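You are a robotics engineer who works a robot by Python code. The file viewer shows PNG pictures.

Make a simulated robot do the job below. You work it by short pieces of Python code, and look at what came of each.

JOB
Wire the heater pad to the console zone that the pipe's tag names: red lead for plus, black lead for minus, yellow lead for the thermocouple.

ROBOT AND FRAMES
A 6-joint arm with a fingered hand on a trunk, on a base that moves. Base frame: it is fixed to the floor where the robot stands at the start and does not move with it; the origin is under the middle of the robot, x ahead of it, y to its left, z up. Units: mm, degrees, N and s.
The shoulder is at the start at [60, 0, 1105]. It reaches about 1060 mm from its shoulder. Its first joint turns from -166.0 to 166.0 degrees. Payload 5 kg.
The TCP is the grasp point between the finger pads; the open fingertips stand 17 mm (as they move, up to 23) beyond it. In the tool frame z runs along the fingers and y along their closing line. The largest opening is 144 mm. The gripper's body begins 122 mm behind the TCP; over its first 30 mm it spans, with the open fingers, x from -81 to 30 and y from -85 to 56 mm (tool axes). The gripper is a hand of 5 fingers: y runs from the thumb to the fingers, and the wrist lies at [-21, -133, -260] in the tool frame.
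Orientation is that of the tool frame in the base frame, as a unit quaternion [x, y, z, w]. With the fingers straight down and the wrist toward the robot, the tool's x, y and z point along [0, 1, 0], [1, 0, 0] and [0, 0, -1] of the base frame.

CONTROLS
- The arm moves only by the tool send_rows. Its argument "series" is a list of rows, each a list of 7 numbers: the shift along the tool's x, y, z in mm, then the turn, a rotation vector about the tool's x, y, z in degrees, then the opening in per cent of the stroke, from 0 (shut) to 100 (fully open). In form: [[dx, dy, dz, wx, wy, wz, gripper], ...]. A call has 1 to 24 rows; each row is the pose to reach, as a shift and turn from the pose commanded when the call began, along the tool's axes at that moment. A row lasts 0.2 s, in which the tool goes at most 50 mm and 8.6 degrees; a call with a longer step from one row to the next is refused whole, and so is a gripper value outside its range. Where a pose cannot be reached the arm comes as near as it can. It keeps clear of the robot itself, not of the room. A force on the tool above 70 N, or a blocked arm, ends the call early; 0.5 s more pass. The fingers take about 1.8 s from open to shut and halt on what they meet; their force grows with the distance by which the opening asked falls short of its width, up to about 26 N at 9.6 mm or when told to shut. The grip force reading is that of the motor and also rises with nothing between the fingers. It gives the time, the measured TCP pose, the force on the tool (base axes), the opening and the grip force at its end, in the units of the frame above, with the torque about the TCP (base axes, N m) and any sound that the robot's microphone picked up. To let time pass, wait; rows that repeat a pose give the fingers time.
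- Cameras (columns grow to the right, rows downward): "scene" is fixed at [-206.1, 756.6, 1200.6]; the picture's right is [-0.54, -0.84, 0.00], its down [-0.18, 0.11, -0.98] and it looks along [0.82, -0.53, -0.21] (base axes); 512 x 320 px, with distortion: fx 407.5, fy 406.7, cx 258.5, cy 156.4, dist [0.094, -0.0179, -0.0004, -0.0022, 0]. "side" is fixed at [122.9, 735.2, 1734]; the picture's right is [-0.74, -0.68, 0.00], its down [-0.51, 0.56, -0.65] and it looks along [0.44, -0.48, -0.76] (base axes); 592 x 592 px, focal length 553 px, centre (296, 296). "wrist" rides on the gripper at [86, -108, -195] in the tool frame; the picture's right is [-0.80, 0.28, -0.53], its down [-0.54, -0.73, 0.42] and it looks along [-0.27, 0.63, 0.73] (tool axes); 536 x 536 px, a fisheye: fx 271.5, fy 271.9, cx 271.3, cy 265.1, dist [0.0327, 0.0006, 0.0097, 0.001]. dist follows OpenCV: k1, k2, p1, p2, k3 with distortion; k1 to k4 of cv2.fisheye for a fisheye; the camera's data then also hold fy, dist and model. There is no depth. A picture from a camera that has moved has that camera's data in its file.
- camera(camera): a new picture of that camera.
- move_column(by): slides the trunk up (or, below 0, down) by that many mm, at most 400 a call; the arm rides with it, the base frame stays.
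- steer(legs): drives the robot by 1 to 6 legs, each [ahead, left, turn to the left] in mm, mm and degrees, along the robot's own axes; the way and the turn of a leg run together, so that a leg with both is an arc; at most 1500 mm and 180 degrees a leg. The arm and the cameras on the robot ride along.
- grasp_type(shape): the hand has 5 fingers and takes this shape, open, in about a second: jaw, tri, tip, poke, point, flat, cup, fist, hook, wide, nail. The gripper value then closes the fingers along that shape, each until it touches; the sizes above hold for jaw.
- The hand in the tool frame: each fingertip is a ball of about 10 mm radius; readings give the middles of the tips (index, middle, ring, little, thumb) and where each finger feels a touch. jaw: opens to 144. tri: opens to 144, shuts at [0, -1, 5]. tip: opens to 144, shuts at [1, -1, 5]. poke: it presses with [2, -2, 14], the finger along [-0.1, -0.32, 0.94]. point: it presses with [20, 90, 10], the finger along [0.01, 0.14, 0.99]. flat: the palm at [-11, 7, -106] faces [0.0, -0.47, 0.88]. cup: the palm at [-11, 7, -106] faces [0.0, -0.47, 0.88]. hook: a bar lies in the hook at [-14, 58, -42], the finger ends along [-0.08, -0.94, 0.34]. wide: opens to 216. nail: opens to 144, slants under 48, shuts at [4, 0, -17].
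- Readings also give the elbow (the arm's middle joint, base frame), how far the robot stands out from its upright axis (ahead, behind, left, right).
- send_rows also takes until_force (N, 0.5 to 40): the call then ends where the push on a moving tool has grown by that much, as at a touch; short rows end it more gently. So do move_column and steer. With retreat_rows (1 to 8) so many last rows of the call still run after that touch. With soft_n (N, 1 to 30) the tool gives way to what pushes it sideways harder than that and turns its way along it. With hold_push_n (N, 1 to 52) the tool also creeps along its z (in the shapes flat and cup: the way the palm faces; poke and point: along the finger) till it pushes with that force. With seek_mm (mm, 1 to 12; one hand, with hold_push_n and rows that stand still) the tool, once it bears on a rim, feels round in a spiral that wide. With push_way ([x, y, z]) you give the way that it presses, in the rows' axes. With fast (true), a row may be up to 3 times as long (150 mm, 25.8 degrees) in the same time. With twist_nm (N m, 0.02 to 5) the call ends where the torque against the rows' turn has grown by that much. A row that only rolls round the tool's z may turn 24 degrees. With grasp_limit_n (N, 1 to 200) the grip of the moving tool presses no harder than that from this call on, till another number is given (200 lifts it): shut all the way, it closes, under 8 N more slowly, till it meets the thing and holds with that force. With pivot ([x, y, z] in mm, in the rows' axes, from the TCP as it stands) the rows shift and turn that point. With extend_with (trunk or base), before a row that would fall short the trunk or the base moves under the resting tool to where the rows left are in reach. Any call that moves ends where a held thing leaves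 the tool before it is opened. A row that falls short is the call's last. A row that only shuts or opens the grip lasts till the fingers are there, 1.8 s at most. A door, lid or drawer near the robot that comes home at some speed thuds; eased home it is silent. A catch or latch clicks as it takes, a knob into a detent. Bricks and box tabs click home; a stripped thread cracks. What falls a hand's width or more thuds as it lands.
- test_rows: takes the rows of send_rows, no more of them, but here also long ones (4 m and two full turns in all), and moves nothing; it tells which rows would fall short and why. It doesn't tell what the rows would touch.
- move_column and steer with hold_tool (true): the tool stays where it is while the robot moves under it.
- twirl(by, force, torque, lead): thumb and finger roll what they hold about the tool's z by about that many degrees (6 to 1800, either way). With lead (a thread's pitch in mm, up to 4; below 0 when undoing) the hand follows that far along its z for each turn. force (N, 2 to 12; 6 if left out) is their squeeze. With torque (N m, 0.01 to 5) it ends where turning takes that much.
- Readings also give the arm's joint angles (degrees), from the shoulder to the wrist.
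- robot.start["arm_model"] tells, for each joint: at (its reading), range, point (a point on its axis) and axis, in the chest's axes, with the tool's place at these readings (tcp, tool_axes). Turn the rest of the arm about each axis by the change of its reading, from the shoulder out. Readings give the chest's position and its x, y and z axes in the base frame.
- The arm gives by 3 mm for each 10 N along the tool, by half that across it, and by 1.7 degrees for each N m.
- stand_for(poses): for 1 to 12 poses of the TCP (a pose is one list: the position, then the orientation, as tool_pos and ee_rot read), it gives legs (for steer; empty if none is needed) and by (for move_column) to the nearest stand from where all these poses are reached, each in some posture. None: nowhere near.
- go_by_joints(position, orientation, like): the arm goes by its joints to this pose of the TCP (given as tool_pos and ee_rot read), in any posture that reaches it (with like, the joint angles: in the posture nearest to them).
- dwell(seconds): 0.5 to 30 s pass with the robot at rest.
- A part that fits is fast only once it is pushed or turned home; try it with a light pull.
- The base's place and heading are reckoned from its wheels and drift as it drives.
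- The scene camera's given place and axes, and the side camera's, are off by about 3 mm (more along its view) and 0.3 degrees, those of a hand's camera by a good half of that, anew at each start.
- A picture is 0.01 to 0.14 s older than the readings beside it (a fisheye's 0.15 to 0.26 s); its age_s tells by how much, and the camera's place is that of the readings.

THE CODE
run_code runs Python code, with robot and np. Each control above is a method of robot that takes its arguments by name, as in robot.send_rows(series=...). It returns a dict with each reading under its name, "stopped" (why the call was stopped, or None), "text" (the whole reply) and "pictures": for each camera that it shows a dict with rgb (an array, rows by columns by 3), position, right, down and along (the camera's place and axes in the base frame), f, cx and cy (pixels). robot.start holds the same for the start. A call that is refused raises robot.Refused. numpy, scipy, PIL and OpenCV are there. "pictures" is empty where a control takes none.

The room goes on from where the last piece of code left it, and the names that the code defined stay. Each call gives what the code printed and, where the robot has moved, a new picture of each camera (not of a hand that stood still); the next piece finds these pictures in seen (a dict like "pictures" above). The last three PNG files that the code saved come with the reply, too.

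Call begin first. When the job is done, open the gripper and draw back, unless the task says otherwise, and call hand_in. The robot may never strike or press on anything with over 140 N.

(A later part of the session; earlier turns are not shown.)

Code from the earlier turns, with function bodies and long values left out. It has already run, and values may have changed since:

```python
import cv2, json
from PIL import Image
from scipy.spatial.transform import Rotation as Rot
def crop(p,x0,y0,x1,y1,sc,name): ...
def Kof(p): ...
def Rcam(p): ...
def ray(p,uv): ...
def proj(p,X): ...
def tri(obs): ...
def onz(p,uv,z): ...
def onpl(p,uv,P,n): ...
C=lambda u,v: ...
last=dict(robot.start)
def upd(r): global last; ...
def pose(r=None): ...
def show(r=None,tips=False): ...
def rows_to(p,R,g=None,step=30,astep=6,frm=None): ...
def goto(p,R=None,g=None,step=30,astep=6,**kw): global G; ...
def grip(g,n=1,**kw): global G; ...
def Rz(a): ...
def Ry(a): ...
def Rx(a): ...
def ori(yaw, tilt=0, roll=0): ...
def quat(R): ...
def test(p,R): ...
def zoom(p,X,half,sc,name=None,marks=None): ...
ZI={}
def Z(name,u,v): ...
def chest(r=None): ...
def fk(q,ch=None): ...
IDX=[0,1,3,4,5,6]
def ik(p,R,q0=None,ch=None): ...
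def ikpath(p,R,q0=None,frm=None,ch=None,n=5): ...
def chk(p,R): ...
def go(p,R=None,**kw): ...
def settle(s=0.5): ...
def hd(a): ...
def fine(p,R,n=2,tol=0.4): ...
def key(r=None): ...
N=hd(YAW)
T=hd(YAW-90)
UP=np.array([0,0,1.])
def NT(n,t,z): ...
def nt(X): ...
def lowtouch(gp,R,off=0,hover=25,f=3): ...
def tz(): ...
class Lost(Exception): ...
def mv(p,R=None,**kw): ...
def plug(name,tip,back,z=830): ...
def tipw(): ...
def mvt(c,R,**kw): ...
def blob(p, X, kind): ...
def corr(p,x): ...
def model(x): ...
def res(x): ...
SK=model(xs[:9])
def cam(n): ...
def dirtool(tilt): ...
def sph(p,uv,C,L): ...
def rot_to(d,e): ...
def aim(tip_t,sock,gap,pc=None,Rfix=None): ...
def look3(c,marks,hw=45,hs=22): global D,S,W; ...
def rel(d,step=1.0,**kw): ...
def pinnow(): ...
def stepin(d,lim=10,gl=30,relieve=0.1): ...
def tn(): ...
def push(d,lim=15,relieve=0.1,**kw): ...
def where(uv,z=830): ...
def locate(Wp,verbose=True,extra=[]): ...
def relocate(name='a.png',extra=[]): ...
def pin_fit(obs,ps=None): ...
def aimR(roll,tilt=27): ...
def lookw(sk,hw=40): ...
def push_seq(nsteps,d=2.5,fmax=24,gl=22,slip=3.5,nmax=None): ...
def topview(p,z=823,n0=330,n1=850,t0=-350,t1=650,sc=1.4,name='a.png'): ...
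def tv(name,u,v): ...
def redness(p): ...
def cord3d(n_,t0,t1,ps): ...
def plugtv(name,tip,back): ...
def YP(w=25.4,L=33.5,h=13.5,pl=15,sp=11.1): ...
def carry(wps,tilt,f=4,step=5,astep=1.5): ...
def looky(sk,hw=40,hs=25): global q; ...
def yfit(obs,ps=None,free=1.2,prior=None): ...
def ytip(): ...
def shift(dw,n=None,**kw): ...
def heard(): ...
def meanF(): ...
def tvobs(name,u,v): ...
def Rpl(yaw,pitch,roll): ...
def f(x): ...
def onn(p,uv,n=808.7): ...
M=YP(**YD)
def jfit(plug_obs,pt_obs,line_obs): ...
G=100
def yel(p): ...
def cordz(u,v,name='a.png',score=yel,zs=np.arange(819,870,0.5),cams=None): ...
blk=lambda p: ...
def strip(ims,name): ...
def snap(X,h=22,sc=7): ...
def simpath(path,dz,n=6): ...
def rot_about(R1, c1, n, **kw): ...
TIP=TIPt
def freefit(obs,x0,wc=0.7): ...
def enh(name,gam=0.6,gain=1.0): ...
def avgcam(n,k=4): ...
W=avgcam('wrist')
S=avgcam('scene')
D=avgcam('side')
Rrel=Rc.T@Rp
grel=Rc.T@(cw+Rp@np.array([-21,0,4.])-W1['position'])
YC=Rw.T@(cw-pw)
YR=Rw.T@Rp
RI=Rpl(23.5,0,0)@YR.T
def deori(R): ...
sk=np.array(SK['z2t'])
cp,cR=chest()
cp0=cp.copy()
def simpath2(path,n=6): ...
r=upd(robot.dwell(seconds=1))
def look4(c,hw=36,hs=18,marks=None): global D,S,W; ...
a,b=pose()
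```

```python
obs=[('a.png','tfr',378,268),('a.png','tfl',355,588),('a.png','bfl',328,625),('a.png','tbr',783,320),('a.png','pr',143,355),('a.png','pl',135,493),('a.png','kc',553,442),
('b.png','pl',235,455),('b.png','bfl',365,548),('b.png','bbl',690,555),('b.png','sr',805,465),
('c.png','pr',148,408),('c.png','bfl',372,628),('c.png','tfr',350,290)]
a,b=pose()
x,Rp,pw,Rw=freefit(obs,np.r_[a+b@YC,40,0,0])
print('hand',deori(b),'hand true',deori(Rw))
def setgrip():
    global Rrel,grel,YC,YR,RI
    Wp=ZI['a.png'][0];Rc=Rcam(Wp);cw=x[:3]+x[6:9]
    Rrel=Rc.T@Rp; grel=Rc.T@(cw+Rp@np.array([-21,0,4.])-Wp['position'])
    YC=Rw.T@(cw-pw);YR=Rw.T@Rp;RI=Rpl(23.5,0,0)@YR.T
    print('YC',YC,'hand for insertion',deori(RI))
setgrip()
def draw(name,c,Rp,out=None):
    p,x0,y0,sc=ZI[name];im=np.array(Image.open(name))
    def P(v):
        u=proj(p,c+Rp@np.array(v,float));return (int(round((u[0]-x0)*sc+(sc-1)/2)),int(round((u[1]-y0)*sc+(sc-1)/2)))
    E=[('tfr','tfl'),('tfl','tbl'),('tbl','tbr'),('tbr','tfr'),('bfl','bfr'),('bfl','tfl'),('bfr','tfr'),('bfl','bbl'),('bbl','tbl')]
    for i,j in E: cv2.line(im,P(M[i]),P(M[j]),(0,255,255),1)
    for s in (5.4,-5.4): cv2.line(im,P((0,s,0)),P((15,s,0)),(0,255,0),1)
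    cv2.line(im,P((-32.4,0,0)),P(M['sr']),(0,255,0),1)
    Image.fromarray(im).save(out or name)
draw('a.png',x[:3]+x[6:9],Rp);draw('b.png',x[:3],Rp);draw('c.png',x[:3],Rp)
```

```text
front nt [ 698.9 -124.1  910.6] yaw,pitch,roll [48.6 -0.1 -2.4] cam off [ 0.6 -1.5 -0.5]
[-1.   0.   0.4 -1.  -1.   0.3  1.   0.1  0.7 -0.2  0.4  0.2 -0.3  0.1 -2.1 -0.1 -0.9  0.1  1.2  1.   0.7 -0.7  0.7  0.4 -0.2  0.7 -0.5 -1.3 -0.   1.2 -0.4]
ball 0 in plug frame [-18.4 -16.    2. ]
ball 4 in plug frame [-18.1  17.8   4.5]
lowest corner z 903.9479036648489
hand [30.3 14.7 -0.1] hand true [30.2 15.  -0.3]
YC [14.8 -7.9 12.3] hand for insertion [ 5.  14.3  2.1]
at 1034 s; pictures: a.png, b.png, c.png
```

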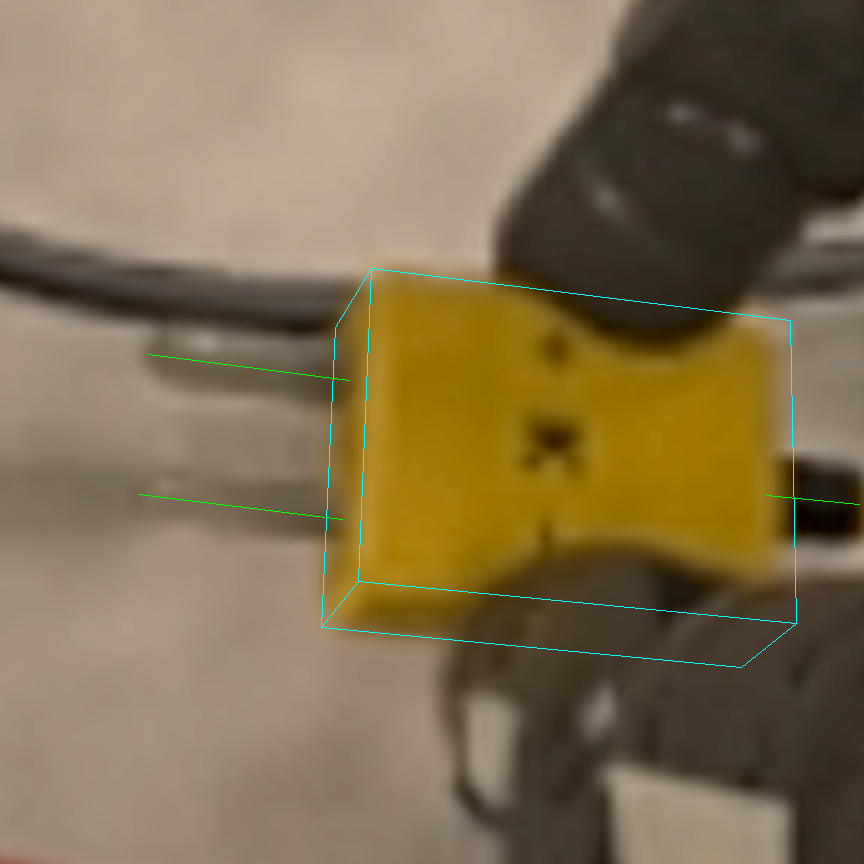

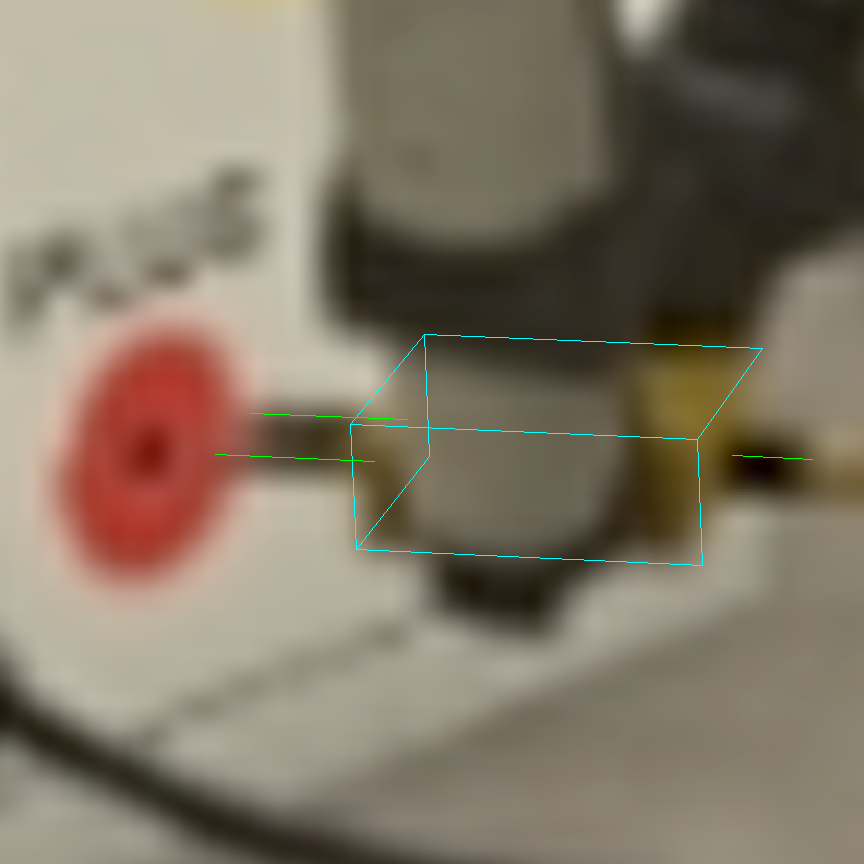

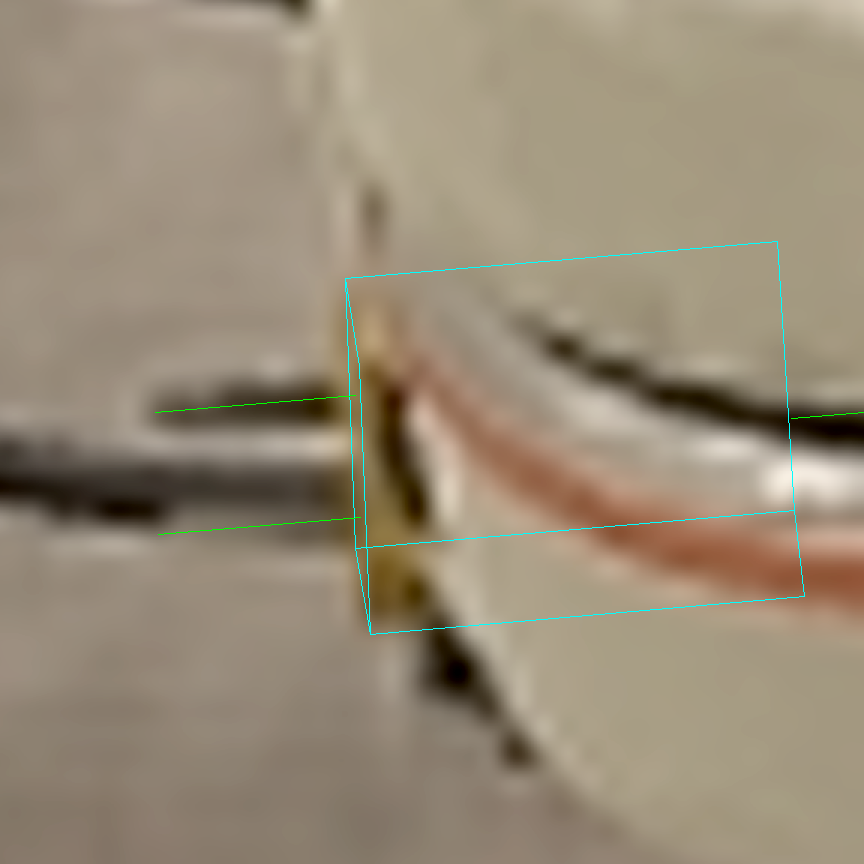

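```python
for d in (65,15,-6):
    q_,e=ikpath(sk-d*N-RI@YC,RI,n=8);print(d,np.round(q_[IDX]),round(e,1))
mv(sk-65*N-RI@YC,RI,step=5,astep=1.5,until_force=4);tn()
upd(robot.dwell(seconds=0.8));tn()
a,b=pose();print('front nt',nt(a+b@YC),deori(b))
W=avgcam('wrist');S=avgcam('scene');D=avgcam('side')
c=a+b@YC+25*N
zoom(W,c,54,8,'a.png',[sk+5.4*T,sk-5.4*T]);zoom(S,c,27,16,'b.png',[sk+5.4*T,sk-5.4*T]);zoom(D,c,27,16,'c.png',[sk+5.4*T,sk-5.4*T])
enh('a.png',0.8,1.4)
```

```text
65 [-49.  51.  61. -66. 104. 115.] 0.0
15 [-47.  63.  41. -71. 113. 104.] 0.0
-6 [-47.  71.  27. -75. 120.  96.] 0.0
pinch nt [ 724.6 -132.3  927.5] F [ 0.1 -0.1  0.8] Tq [-13.   5.   0.] gf 10.7 w 11.7 [2.3, 13.2, 6.3] [-8.2, -20.1, 4.1] [] None
pinch nt [ 724.3 -132.2  927.2] F [-0.3 -0.3 -0.1] Tq [ 30. -20.   0.] gf 10.8 w 11.7 [2.3, 13.2, 6.3] [-8.2, -20.1, 4.1] [] None
front nt [ 741.6 -134.4  924.2] [ 5.1 14.3  1.8]
a.png origin 161 269 scale 8
b.png origin 148 164 scale 16
c.png origin 166 316 scale 16
at 1038 s; pictures: scene, wrist, side, b.png, c.png, a.png
```

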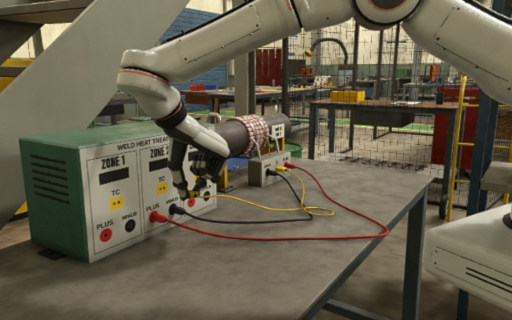

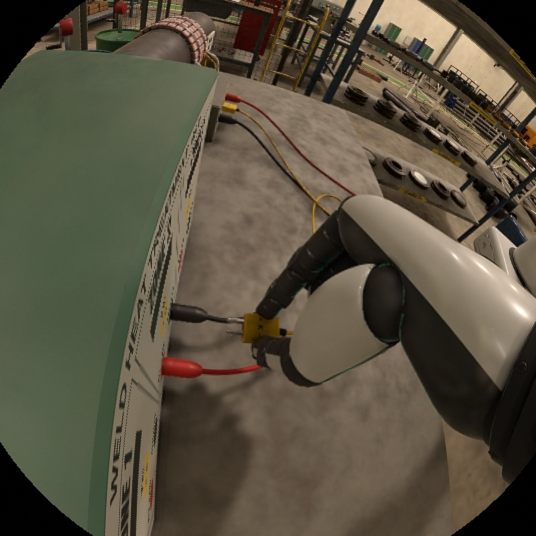

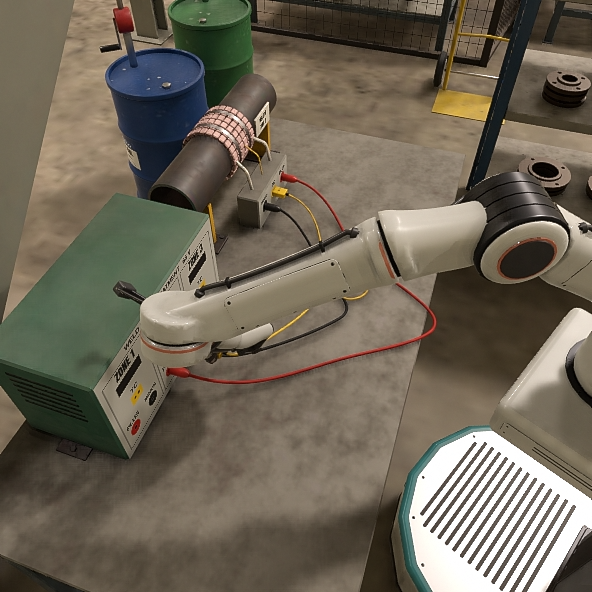

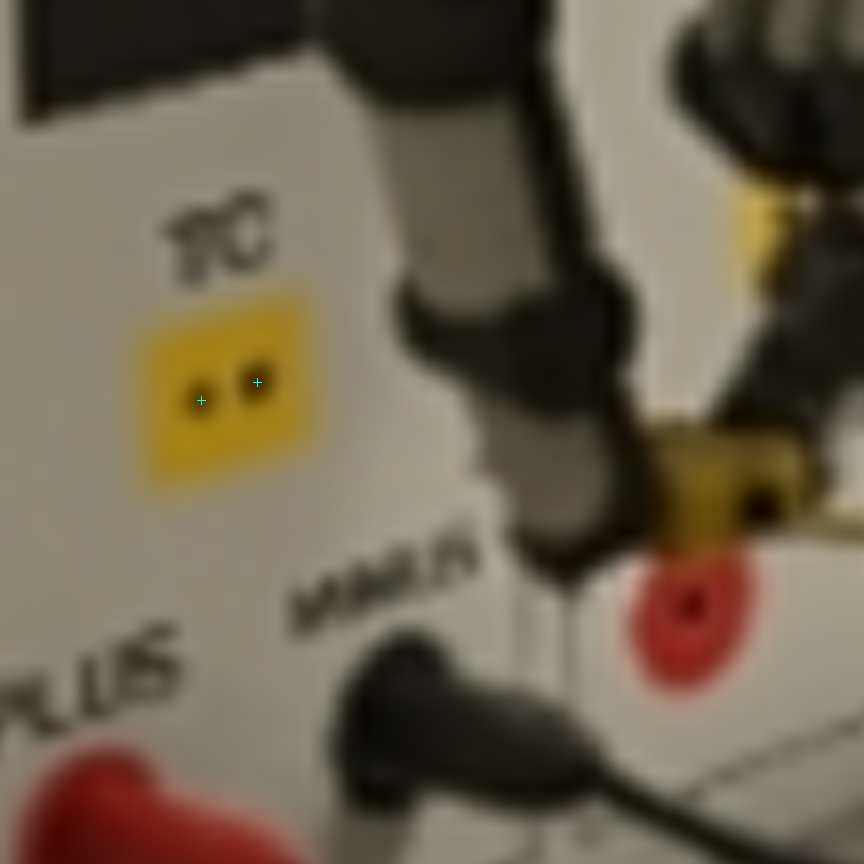

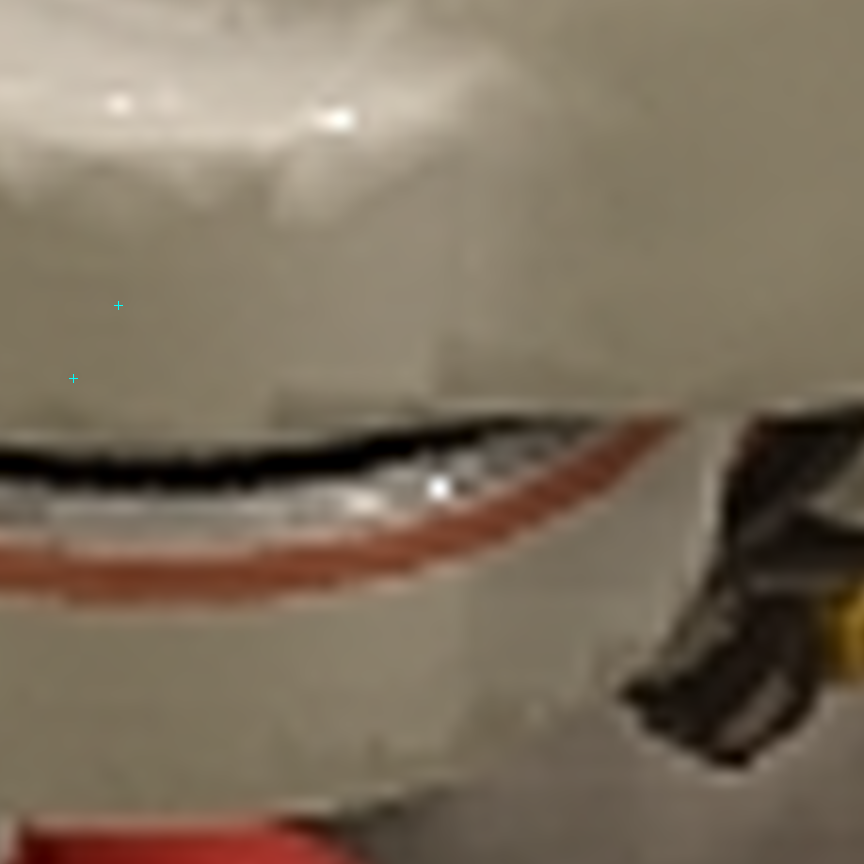

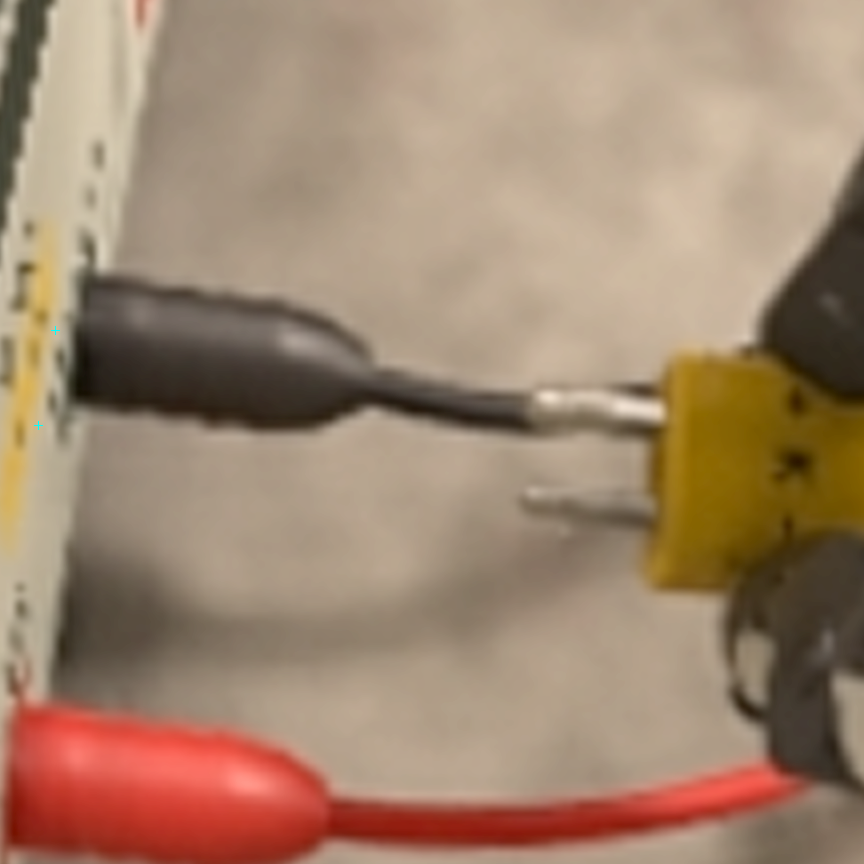

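```python
n0=nt(a+b@YC)[0]
def grid(p,X0,half,sc,name):
    im=zoom(p,X0,half,sc);_,x0,y0,_=ZI[None]
    im=(np.clip(im/255*1.3,0,1)**0.8*255).astype(np.uint8)
    cols={950:(255,0,0),975:(255,160,0),1000:(255,255,0),1025:(0,255,0),1050:(0,255,255)}
    for z,col in cols.items():
        for t in range(-260,-99,20):
            u=proj(p,NT(n0,t,z));P=(int((u[0]-x0)*sc+sc/2),int((u[1]-y0)*sc+sc/2))
            cv2.circle(im,P,2,col,-1);cv2.putText(im,str(-t),(P[0]+3,P[1]-2),0,0.35,col,1)
    Image.fromarray(im).save(name)
grid(W,(300,330),150,3,'d.png');grid(S,(175,150),55,8,'e.png')
```

```text
at 1038 s; pictures: d.png, e.png
```

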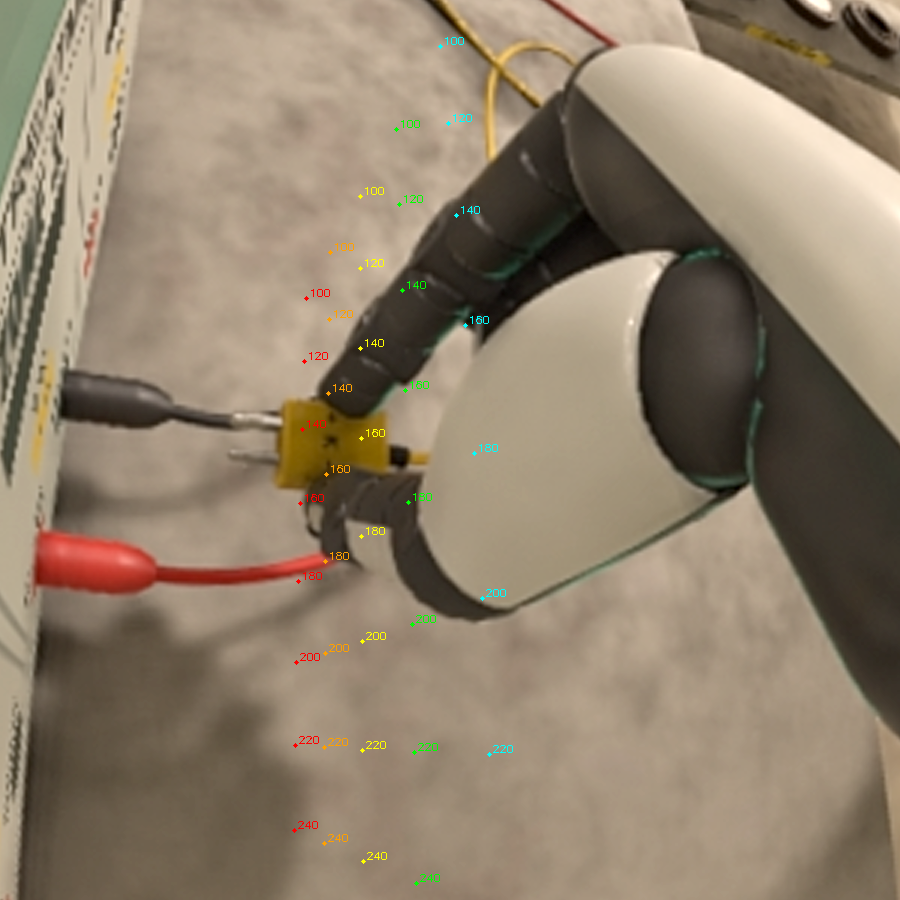

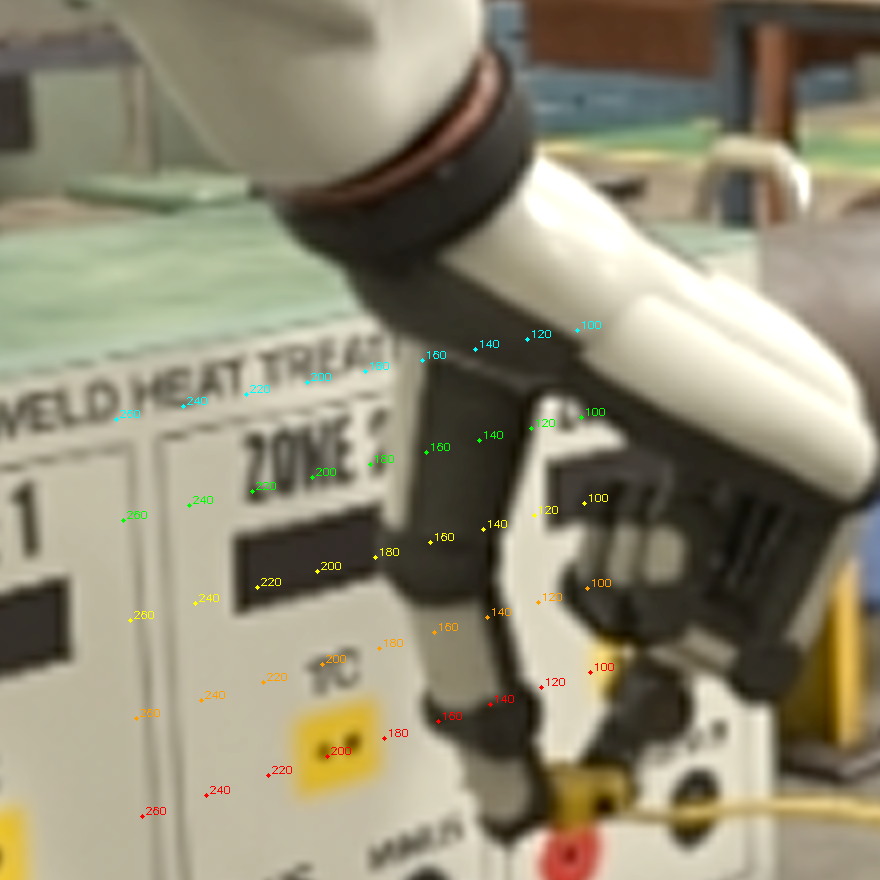

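```python
zoom(W,(218,335),64,8,'a.png');enh('a.png',0.8,1.4)
zoom(W,(166,317),27,16,'d.png');enh('d.png',0.8,1.3)
zoom(S,(186,194),18,24,'b.png');enh('b.png',0.7,1.3)
print(proj(W,[sk+5.4*T,sk-5.4*T,sk+17*T,sk-17*T]))
```

```text
a.png origin 154 271 scale 8
d.png origin 139 290 scale 16
b.png origin 168 176 scale 24
[[167.4 309.8]
 [165.3 321.6]
 [169.6 297.6]
 [163.2 334.8]]
at 1038 s; pictures: a.png, d.png, b.png
```

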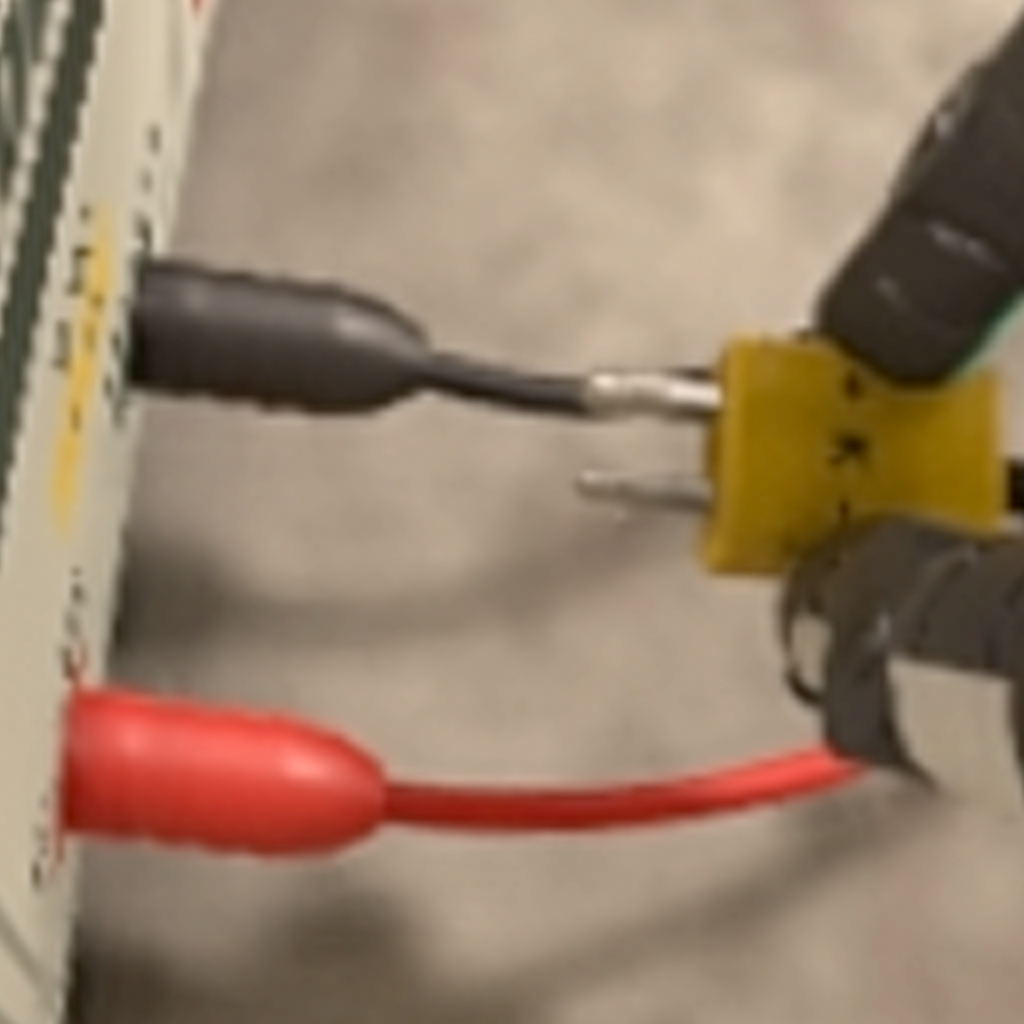

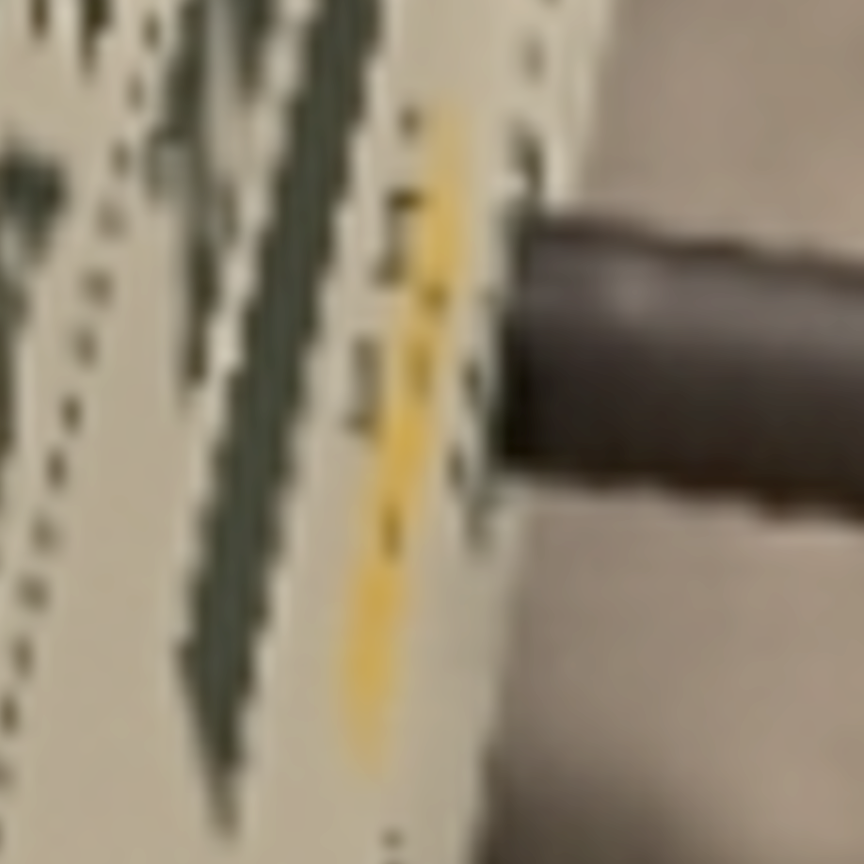

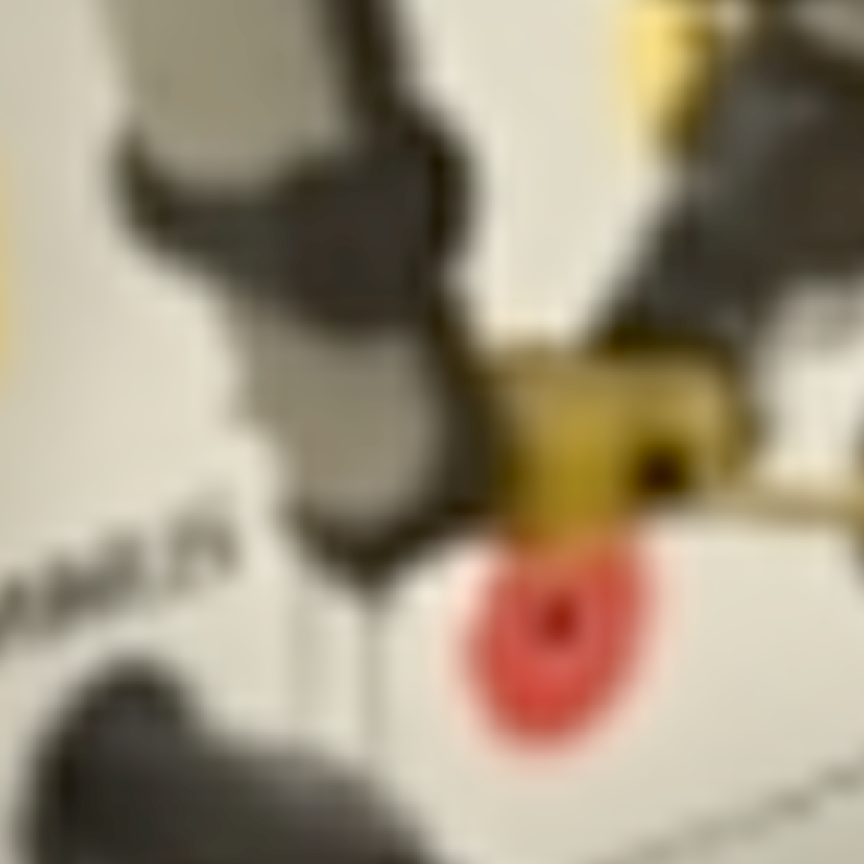

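```python
M['srm']=(-36.2,0,0)
po=[('a.png','tfr',735,338,.6),('a.png','tfl',720,552,.6),('a.png','bfl',703,572,.6),('a.png','tbr',1005,370,.7),('a.png','pr',585,390,.4),('a.png','pl',577,482,.4),('a.png','kc',850,448,.4),
('b.png','bbl',550,565,.6),('b.png','tbr',745,355,.7),('b.png','srm',662,472,.4)]
pt=[(sk+5.4*T,92.8,319.3,.5),(sk-5.4*T,75.8,416.8,.5)]
lo=[(np.array(SK['z2m']),250,338,.5),(np.array(SK['z2p']),200,772,.5)]
q,cf,Rf=jfit(po,pt,lo)
print('reading tips',nt(a+b@(YC+15*YR[:,0])))
draw('b.png',cf,Rf)
old=ZI['a.png'];ZI['a.png']=(q,)+old[1:];draw('a.png',cf,Rf);ZI['a.png']=old
```

```text
res [-0.5 -0.9  0.4 -1.8 -1.1  0.1  1.3 -0.1 -0.5  0.1 -0.3  0.7  0.5  1.   0.3 -0.1 -1.1  0.6  1.1 -0.2  0.2  0.3  0.3 -0.5  0.2 -0.1]
x [ 1.5 -0.6 -0.1  0.   0.1  0.1  0.5  0.5  0.1 -1.   0.2 -0.2]
tips nt [ 755.2 -134.5  925.7] socket [ 808.7 -134.4  925. ] yaw 23.1 pitch -0.3 roll(left up) -1.4
reading tips [ 756.6 -134.4  924.1]
at 1038 s; pictures: b.png, a.png
```

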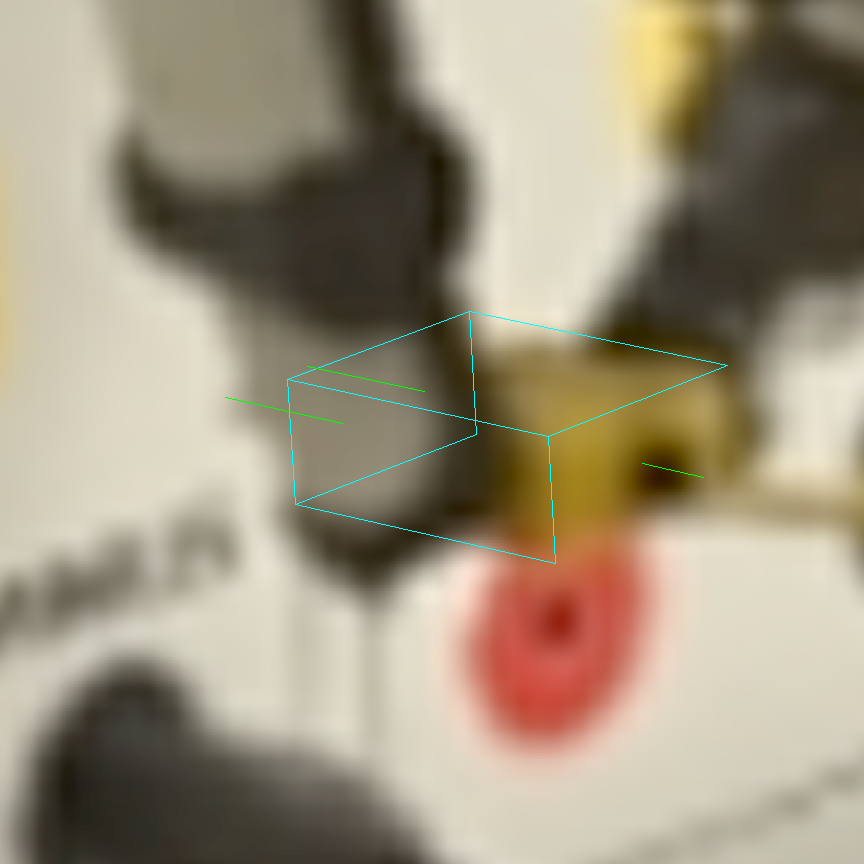

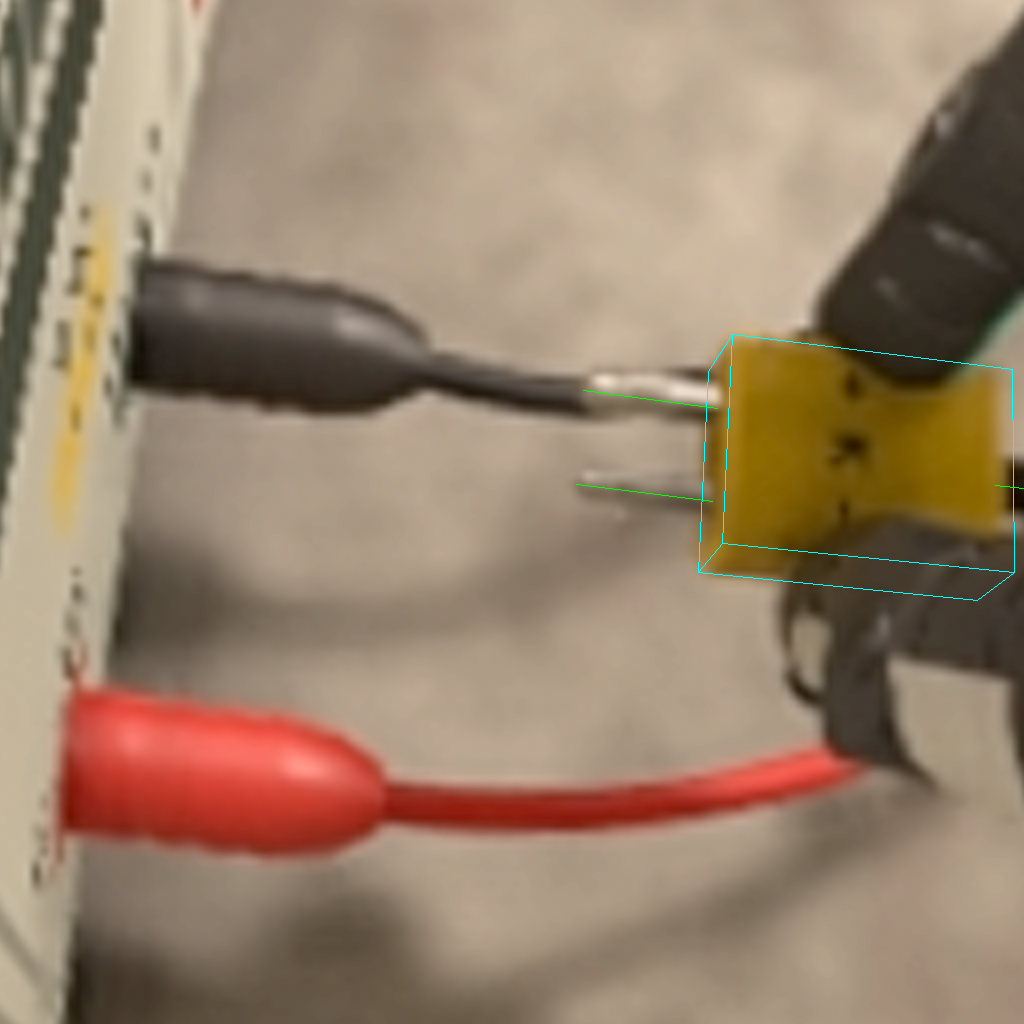

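```python
P0=pose();cf0=cf.copy();Rf0=Rf.copy()
shift(48.5*N-0.4*UP,n=16,until_force=3);tn()
upd(robot.send_rows(series=[[0,0,0,0,0,0,float(G)]]*3));tn();print(last['joint angles'])
a,b=pose();cfe=cf0+(a-P0[0]);print('est tips',nt(cfe+15*Rf0[:,0]),deori(b))
S=avgcam('scene');W=avgcam('wrist')
zoom(S,sk-18*N,18,24,'b.png');enh('b.png',0.7,1.3);draw('b.png',cfe,Rf0,'e.png')
zoom(W,(250,328),36,12,'a.png');enh('a.png',0.8,1.4)
```

```text
pinch nt [ 774.7 -132.2  926.7] F [-0.1  0.6 -0.5] Tq [9. 4. 0.] gf 10.7 w 11.7 [2.3, 13.2, 6.3] [-8.2, -20.1, 4.1] [] None
pinch nt [ 773.6 -131.7  928.8] F [-0.4  1.   0.1] Tq [ -1. -22.   0.] gf 10.4 w 11.7 [2.3, 13.2, 6.3] [-8.2, -20.1, 4.1] [] None
[-47.4, 61.9, 0.0, 42.7, -70.4, 112.2, 105.2]
est tips [ 804.4 -133.9  927.3] [ 4.6 14.6  2.2]
b.png origin 149 171 scale 24
a.png origin 214 292 scale 12
at 1043 s; pictures: scene, wrist, side, b.png, e.png, a.png
```

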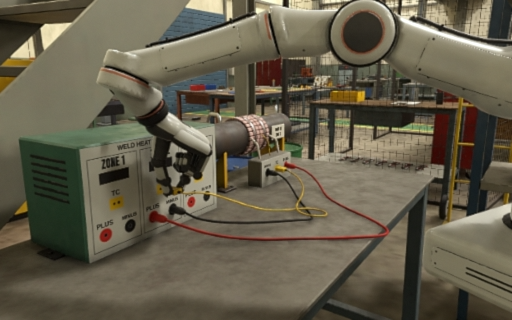

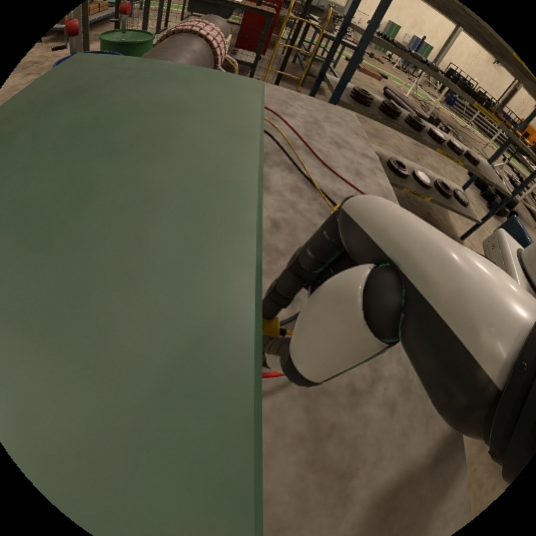

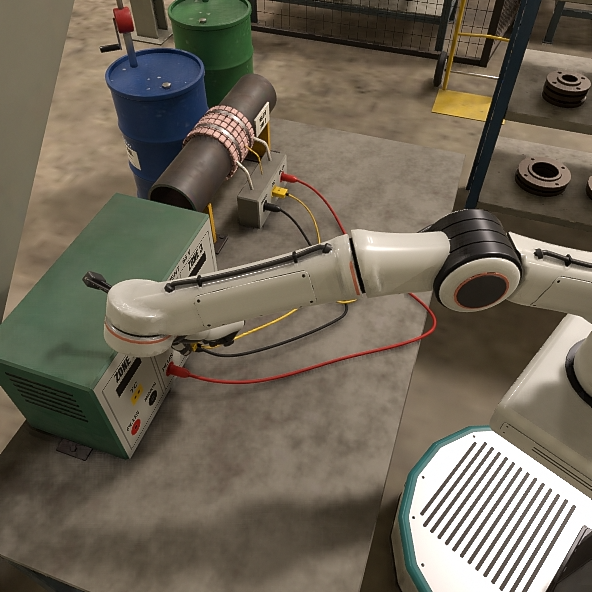

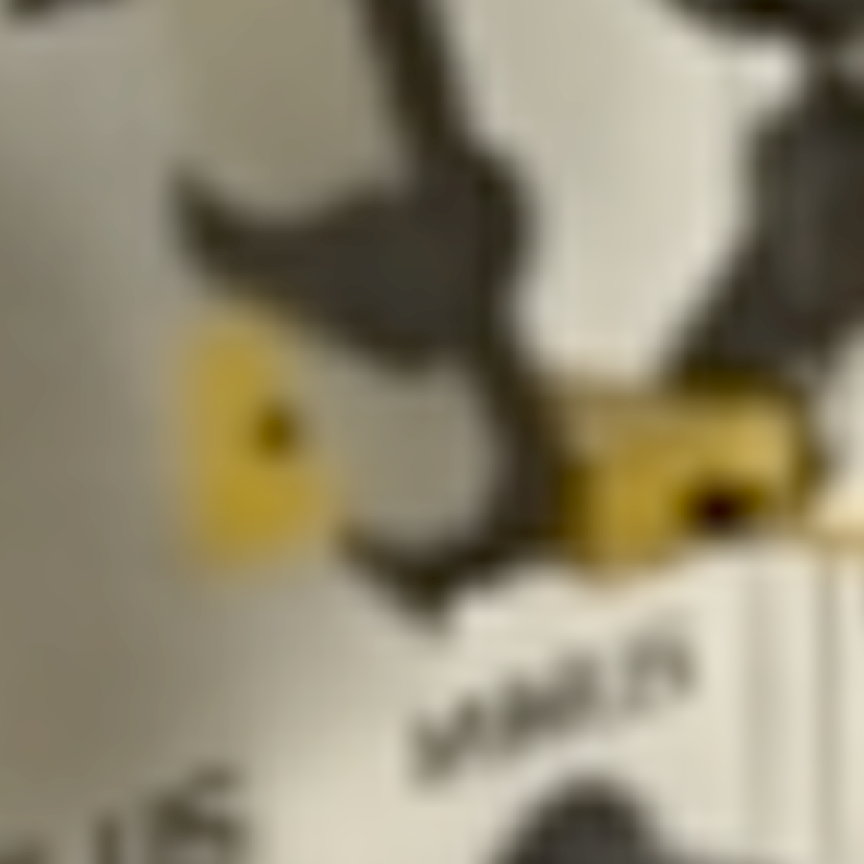

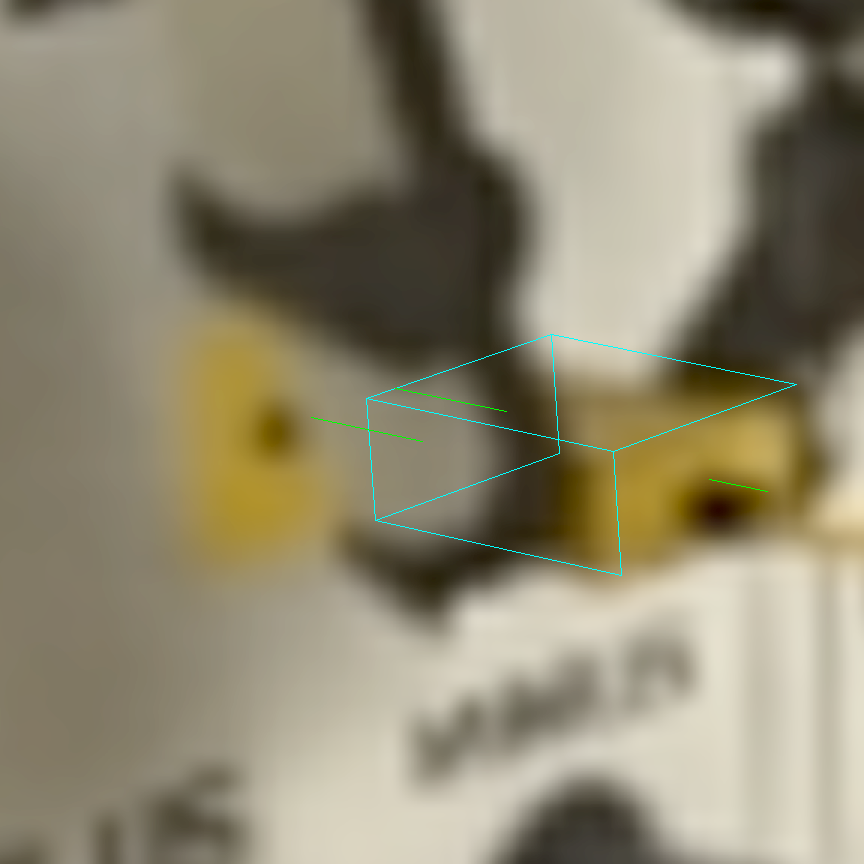

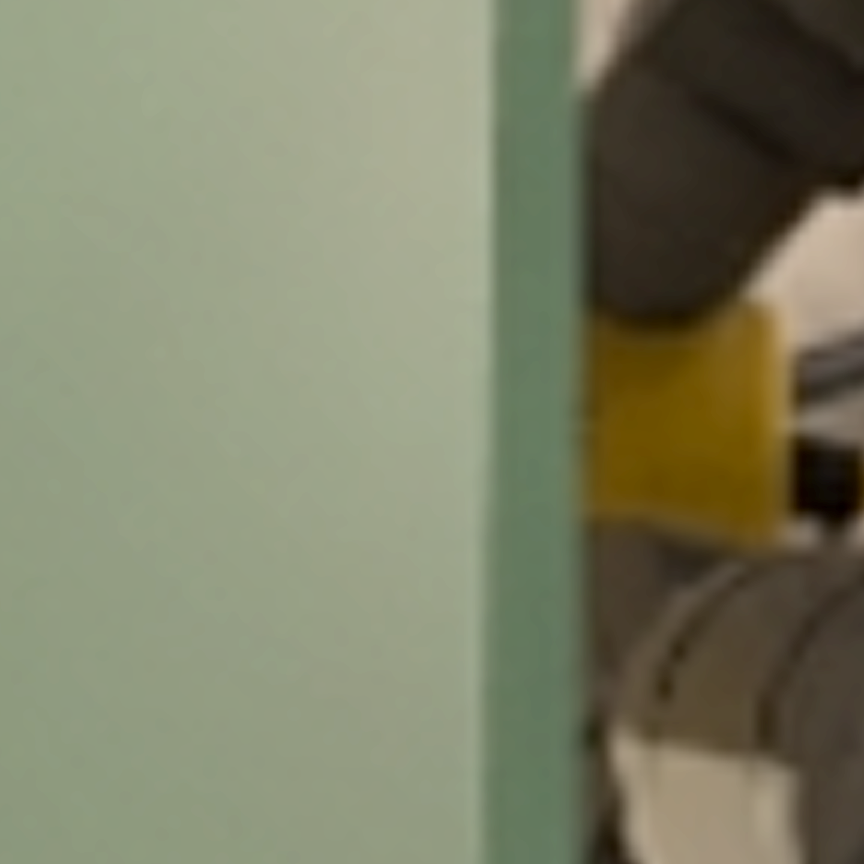

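```python
adv=0
def step(d,f=3,n=None):
    global adv
    r=shift(d*N,n=n or max(2,int(np.ceil(abs(d)/0.7))),until_force=f);adv+=d
    s=r['stopped'];h=[l for l in r['text'].split('\n') if 'heard' in l or 'sound' in l]
    r=upd(robot.send_rows(series=[[0,0,0,0,0,0,float(G)]]*3))
    h+=[l for l in r['text'].split('\n') if 'heard' in l or 'sound' in l]
    F=meanF();a,b=pose()
    print('adv',adv,'tips',nt(cf0+(a-P0[0])+15*Rf0[:,0]),'F',np.round(nt(F),2),'gf',r['grasp_force'],r['fingertips'][0],r['fingertips'][4],s,h)
    return nt(F),s,h
for d in (3.5,2,2,2):
    F,s,h=step(d)
    if s or h or abs(F[0])>2.5: break
S=avgcam('scene');W=avgcam('wrist')
zoom(S,sk-18*N,18,24,'b.png');enh('b.png',0.7,1.3)
```

```text
adv 3.5 tips [ 808.4 -133.6  926.4] F [ 0.  -0.2 -0.1] gf 10.7 [3.1, 13.8, 5.0] [-6.5, -19.7, 2.9] None []
adv 5.5 tips [ 809.2 -133.9  927.2] F [-0.6  0.1 -0. ] gf 10.6 [3.1, 13.8, 5.0] [-5.7, -19.2, 2.4] None []
adv 7.5 tips [ 811.5 -133.8  926.9] F [-1.9 -0.5 -0.1] gf 11.0 [3.0, 12.7, 5.6] [-6.3, -19.9, 4.3] None []
adv 9.5 tips [ 813.  -134.2  926.9] F [-1.4 -1.5  0.4] gf 18.3 [3.0, 13.1, 6.2] [-8.5, -19.5, 3.5] None []
b.png origin 149 171 scale 24
at 1054 s; pictures: scene, wrist, side, b.png
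```

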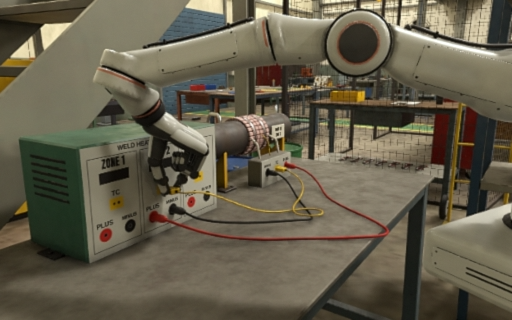

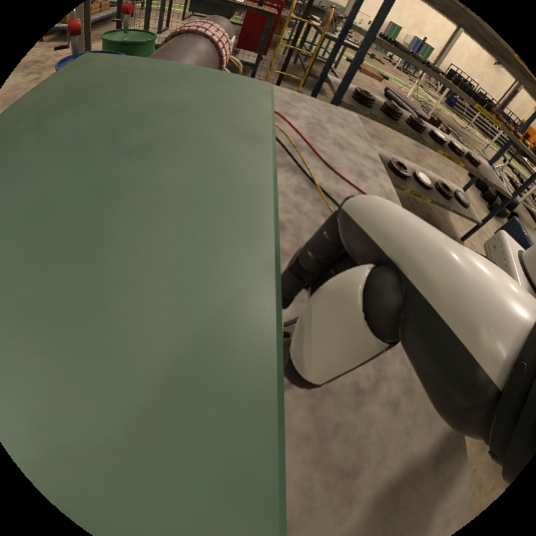

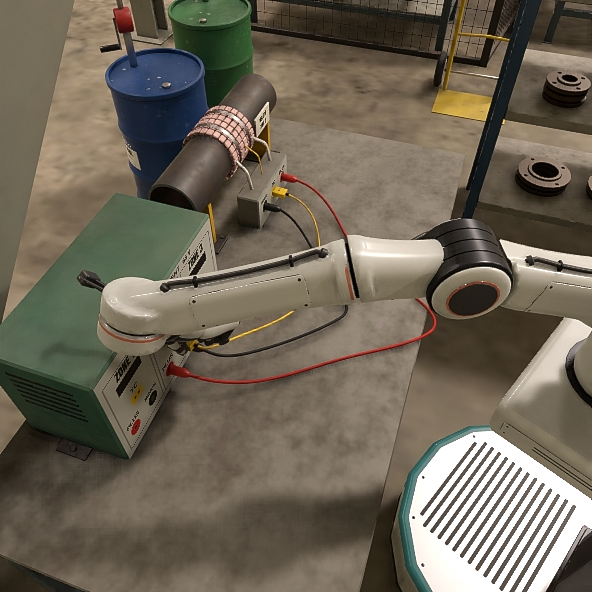

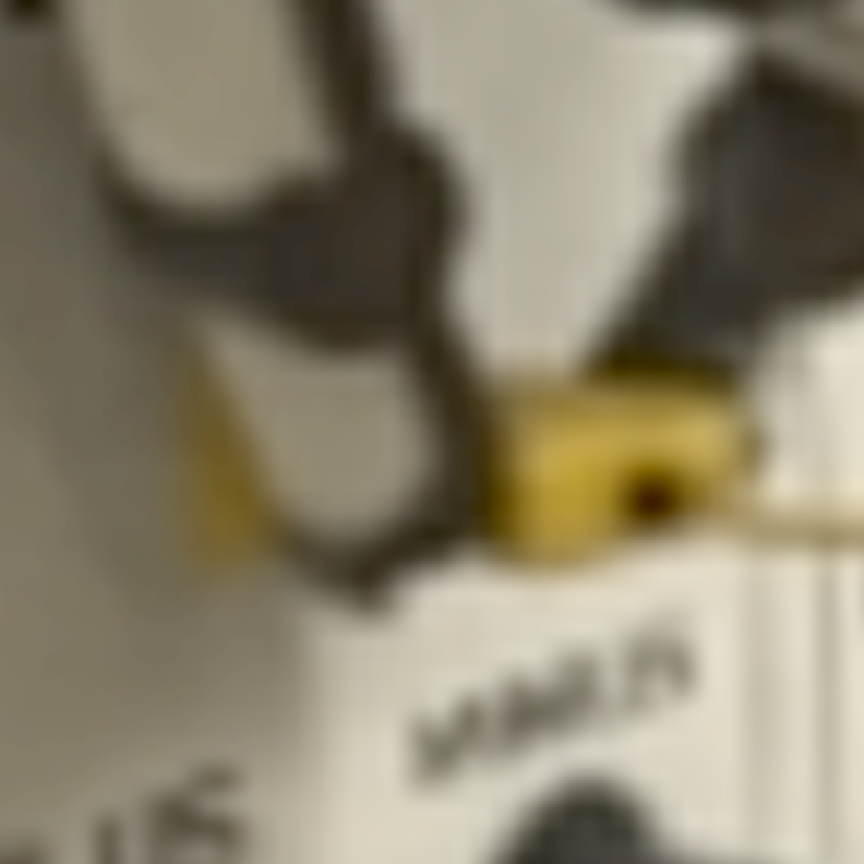

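```python
shift(-0.4*T,n=2)
for d in (2,2,2):
    F,s,h=step(d,f=5)
    if s or h or abs(F[0])>7 or abs(F[1])>4 or abs(F[2])>4: break
S=avgcam('scene');D=avgcam('side')
zoom(S,sk-18*N,18,24,'b.png');enh('b.png',0.7,1.3)
zoom(D,sk-18*N,18,24,'c.png');enh('c.png',0.7,1.3)
```

```text
adv 11.5 tips [ 815.8 -134.4  927.9] F [-1.7 -3.   1.1] gf 23.8 [2.4, 12.8, 6.0] [-7.6, -21.7, 2.6] None []
adv 13.5 tips [ 816.8 -135.6  926.9] F [-5.  -3.5  1.4] gf 23.9 [2.4, 12.8, 6.0] [-6.8, -20.7, 3.0] None []
adv 15.5 tips [ 818.5 -135.9  928.1] F [-6.  -3.4  1.4] gf 23.7 [2.4, 12.8, 6.0] [-6.8, -20.7, 3.0] None []
b.png origin 149 171 scale 24
c.png origin 162 322 scale 24
at 1061 s; pictures: scene, wrist, side, b.png, c.png
```

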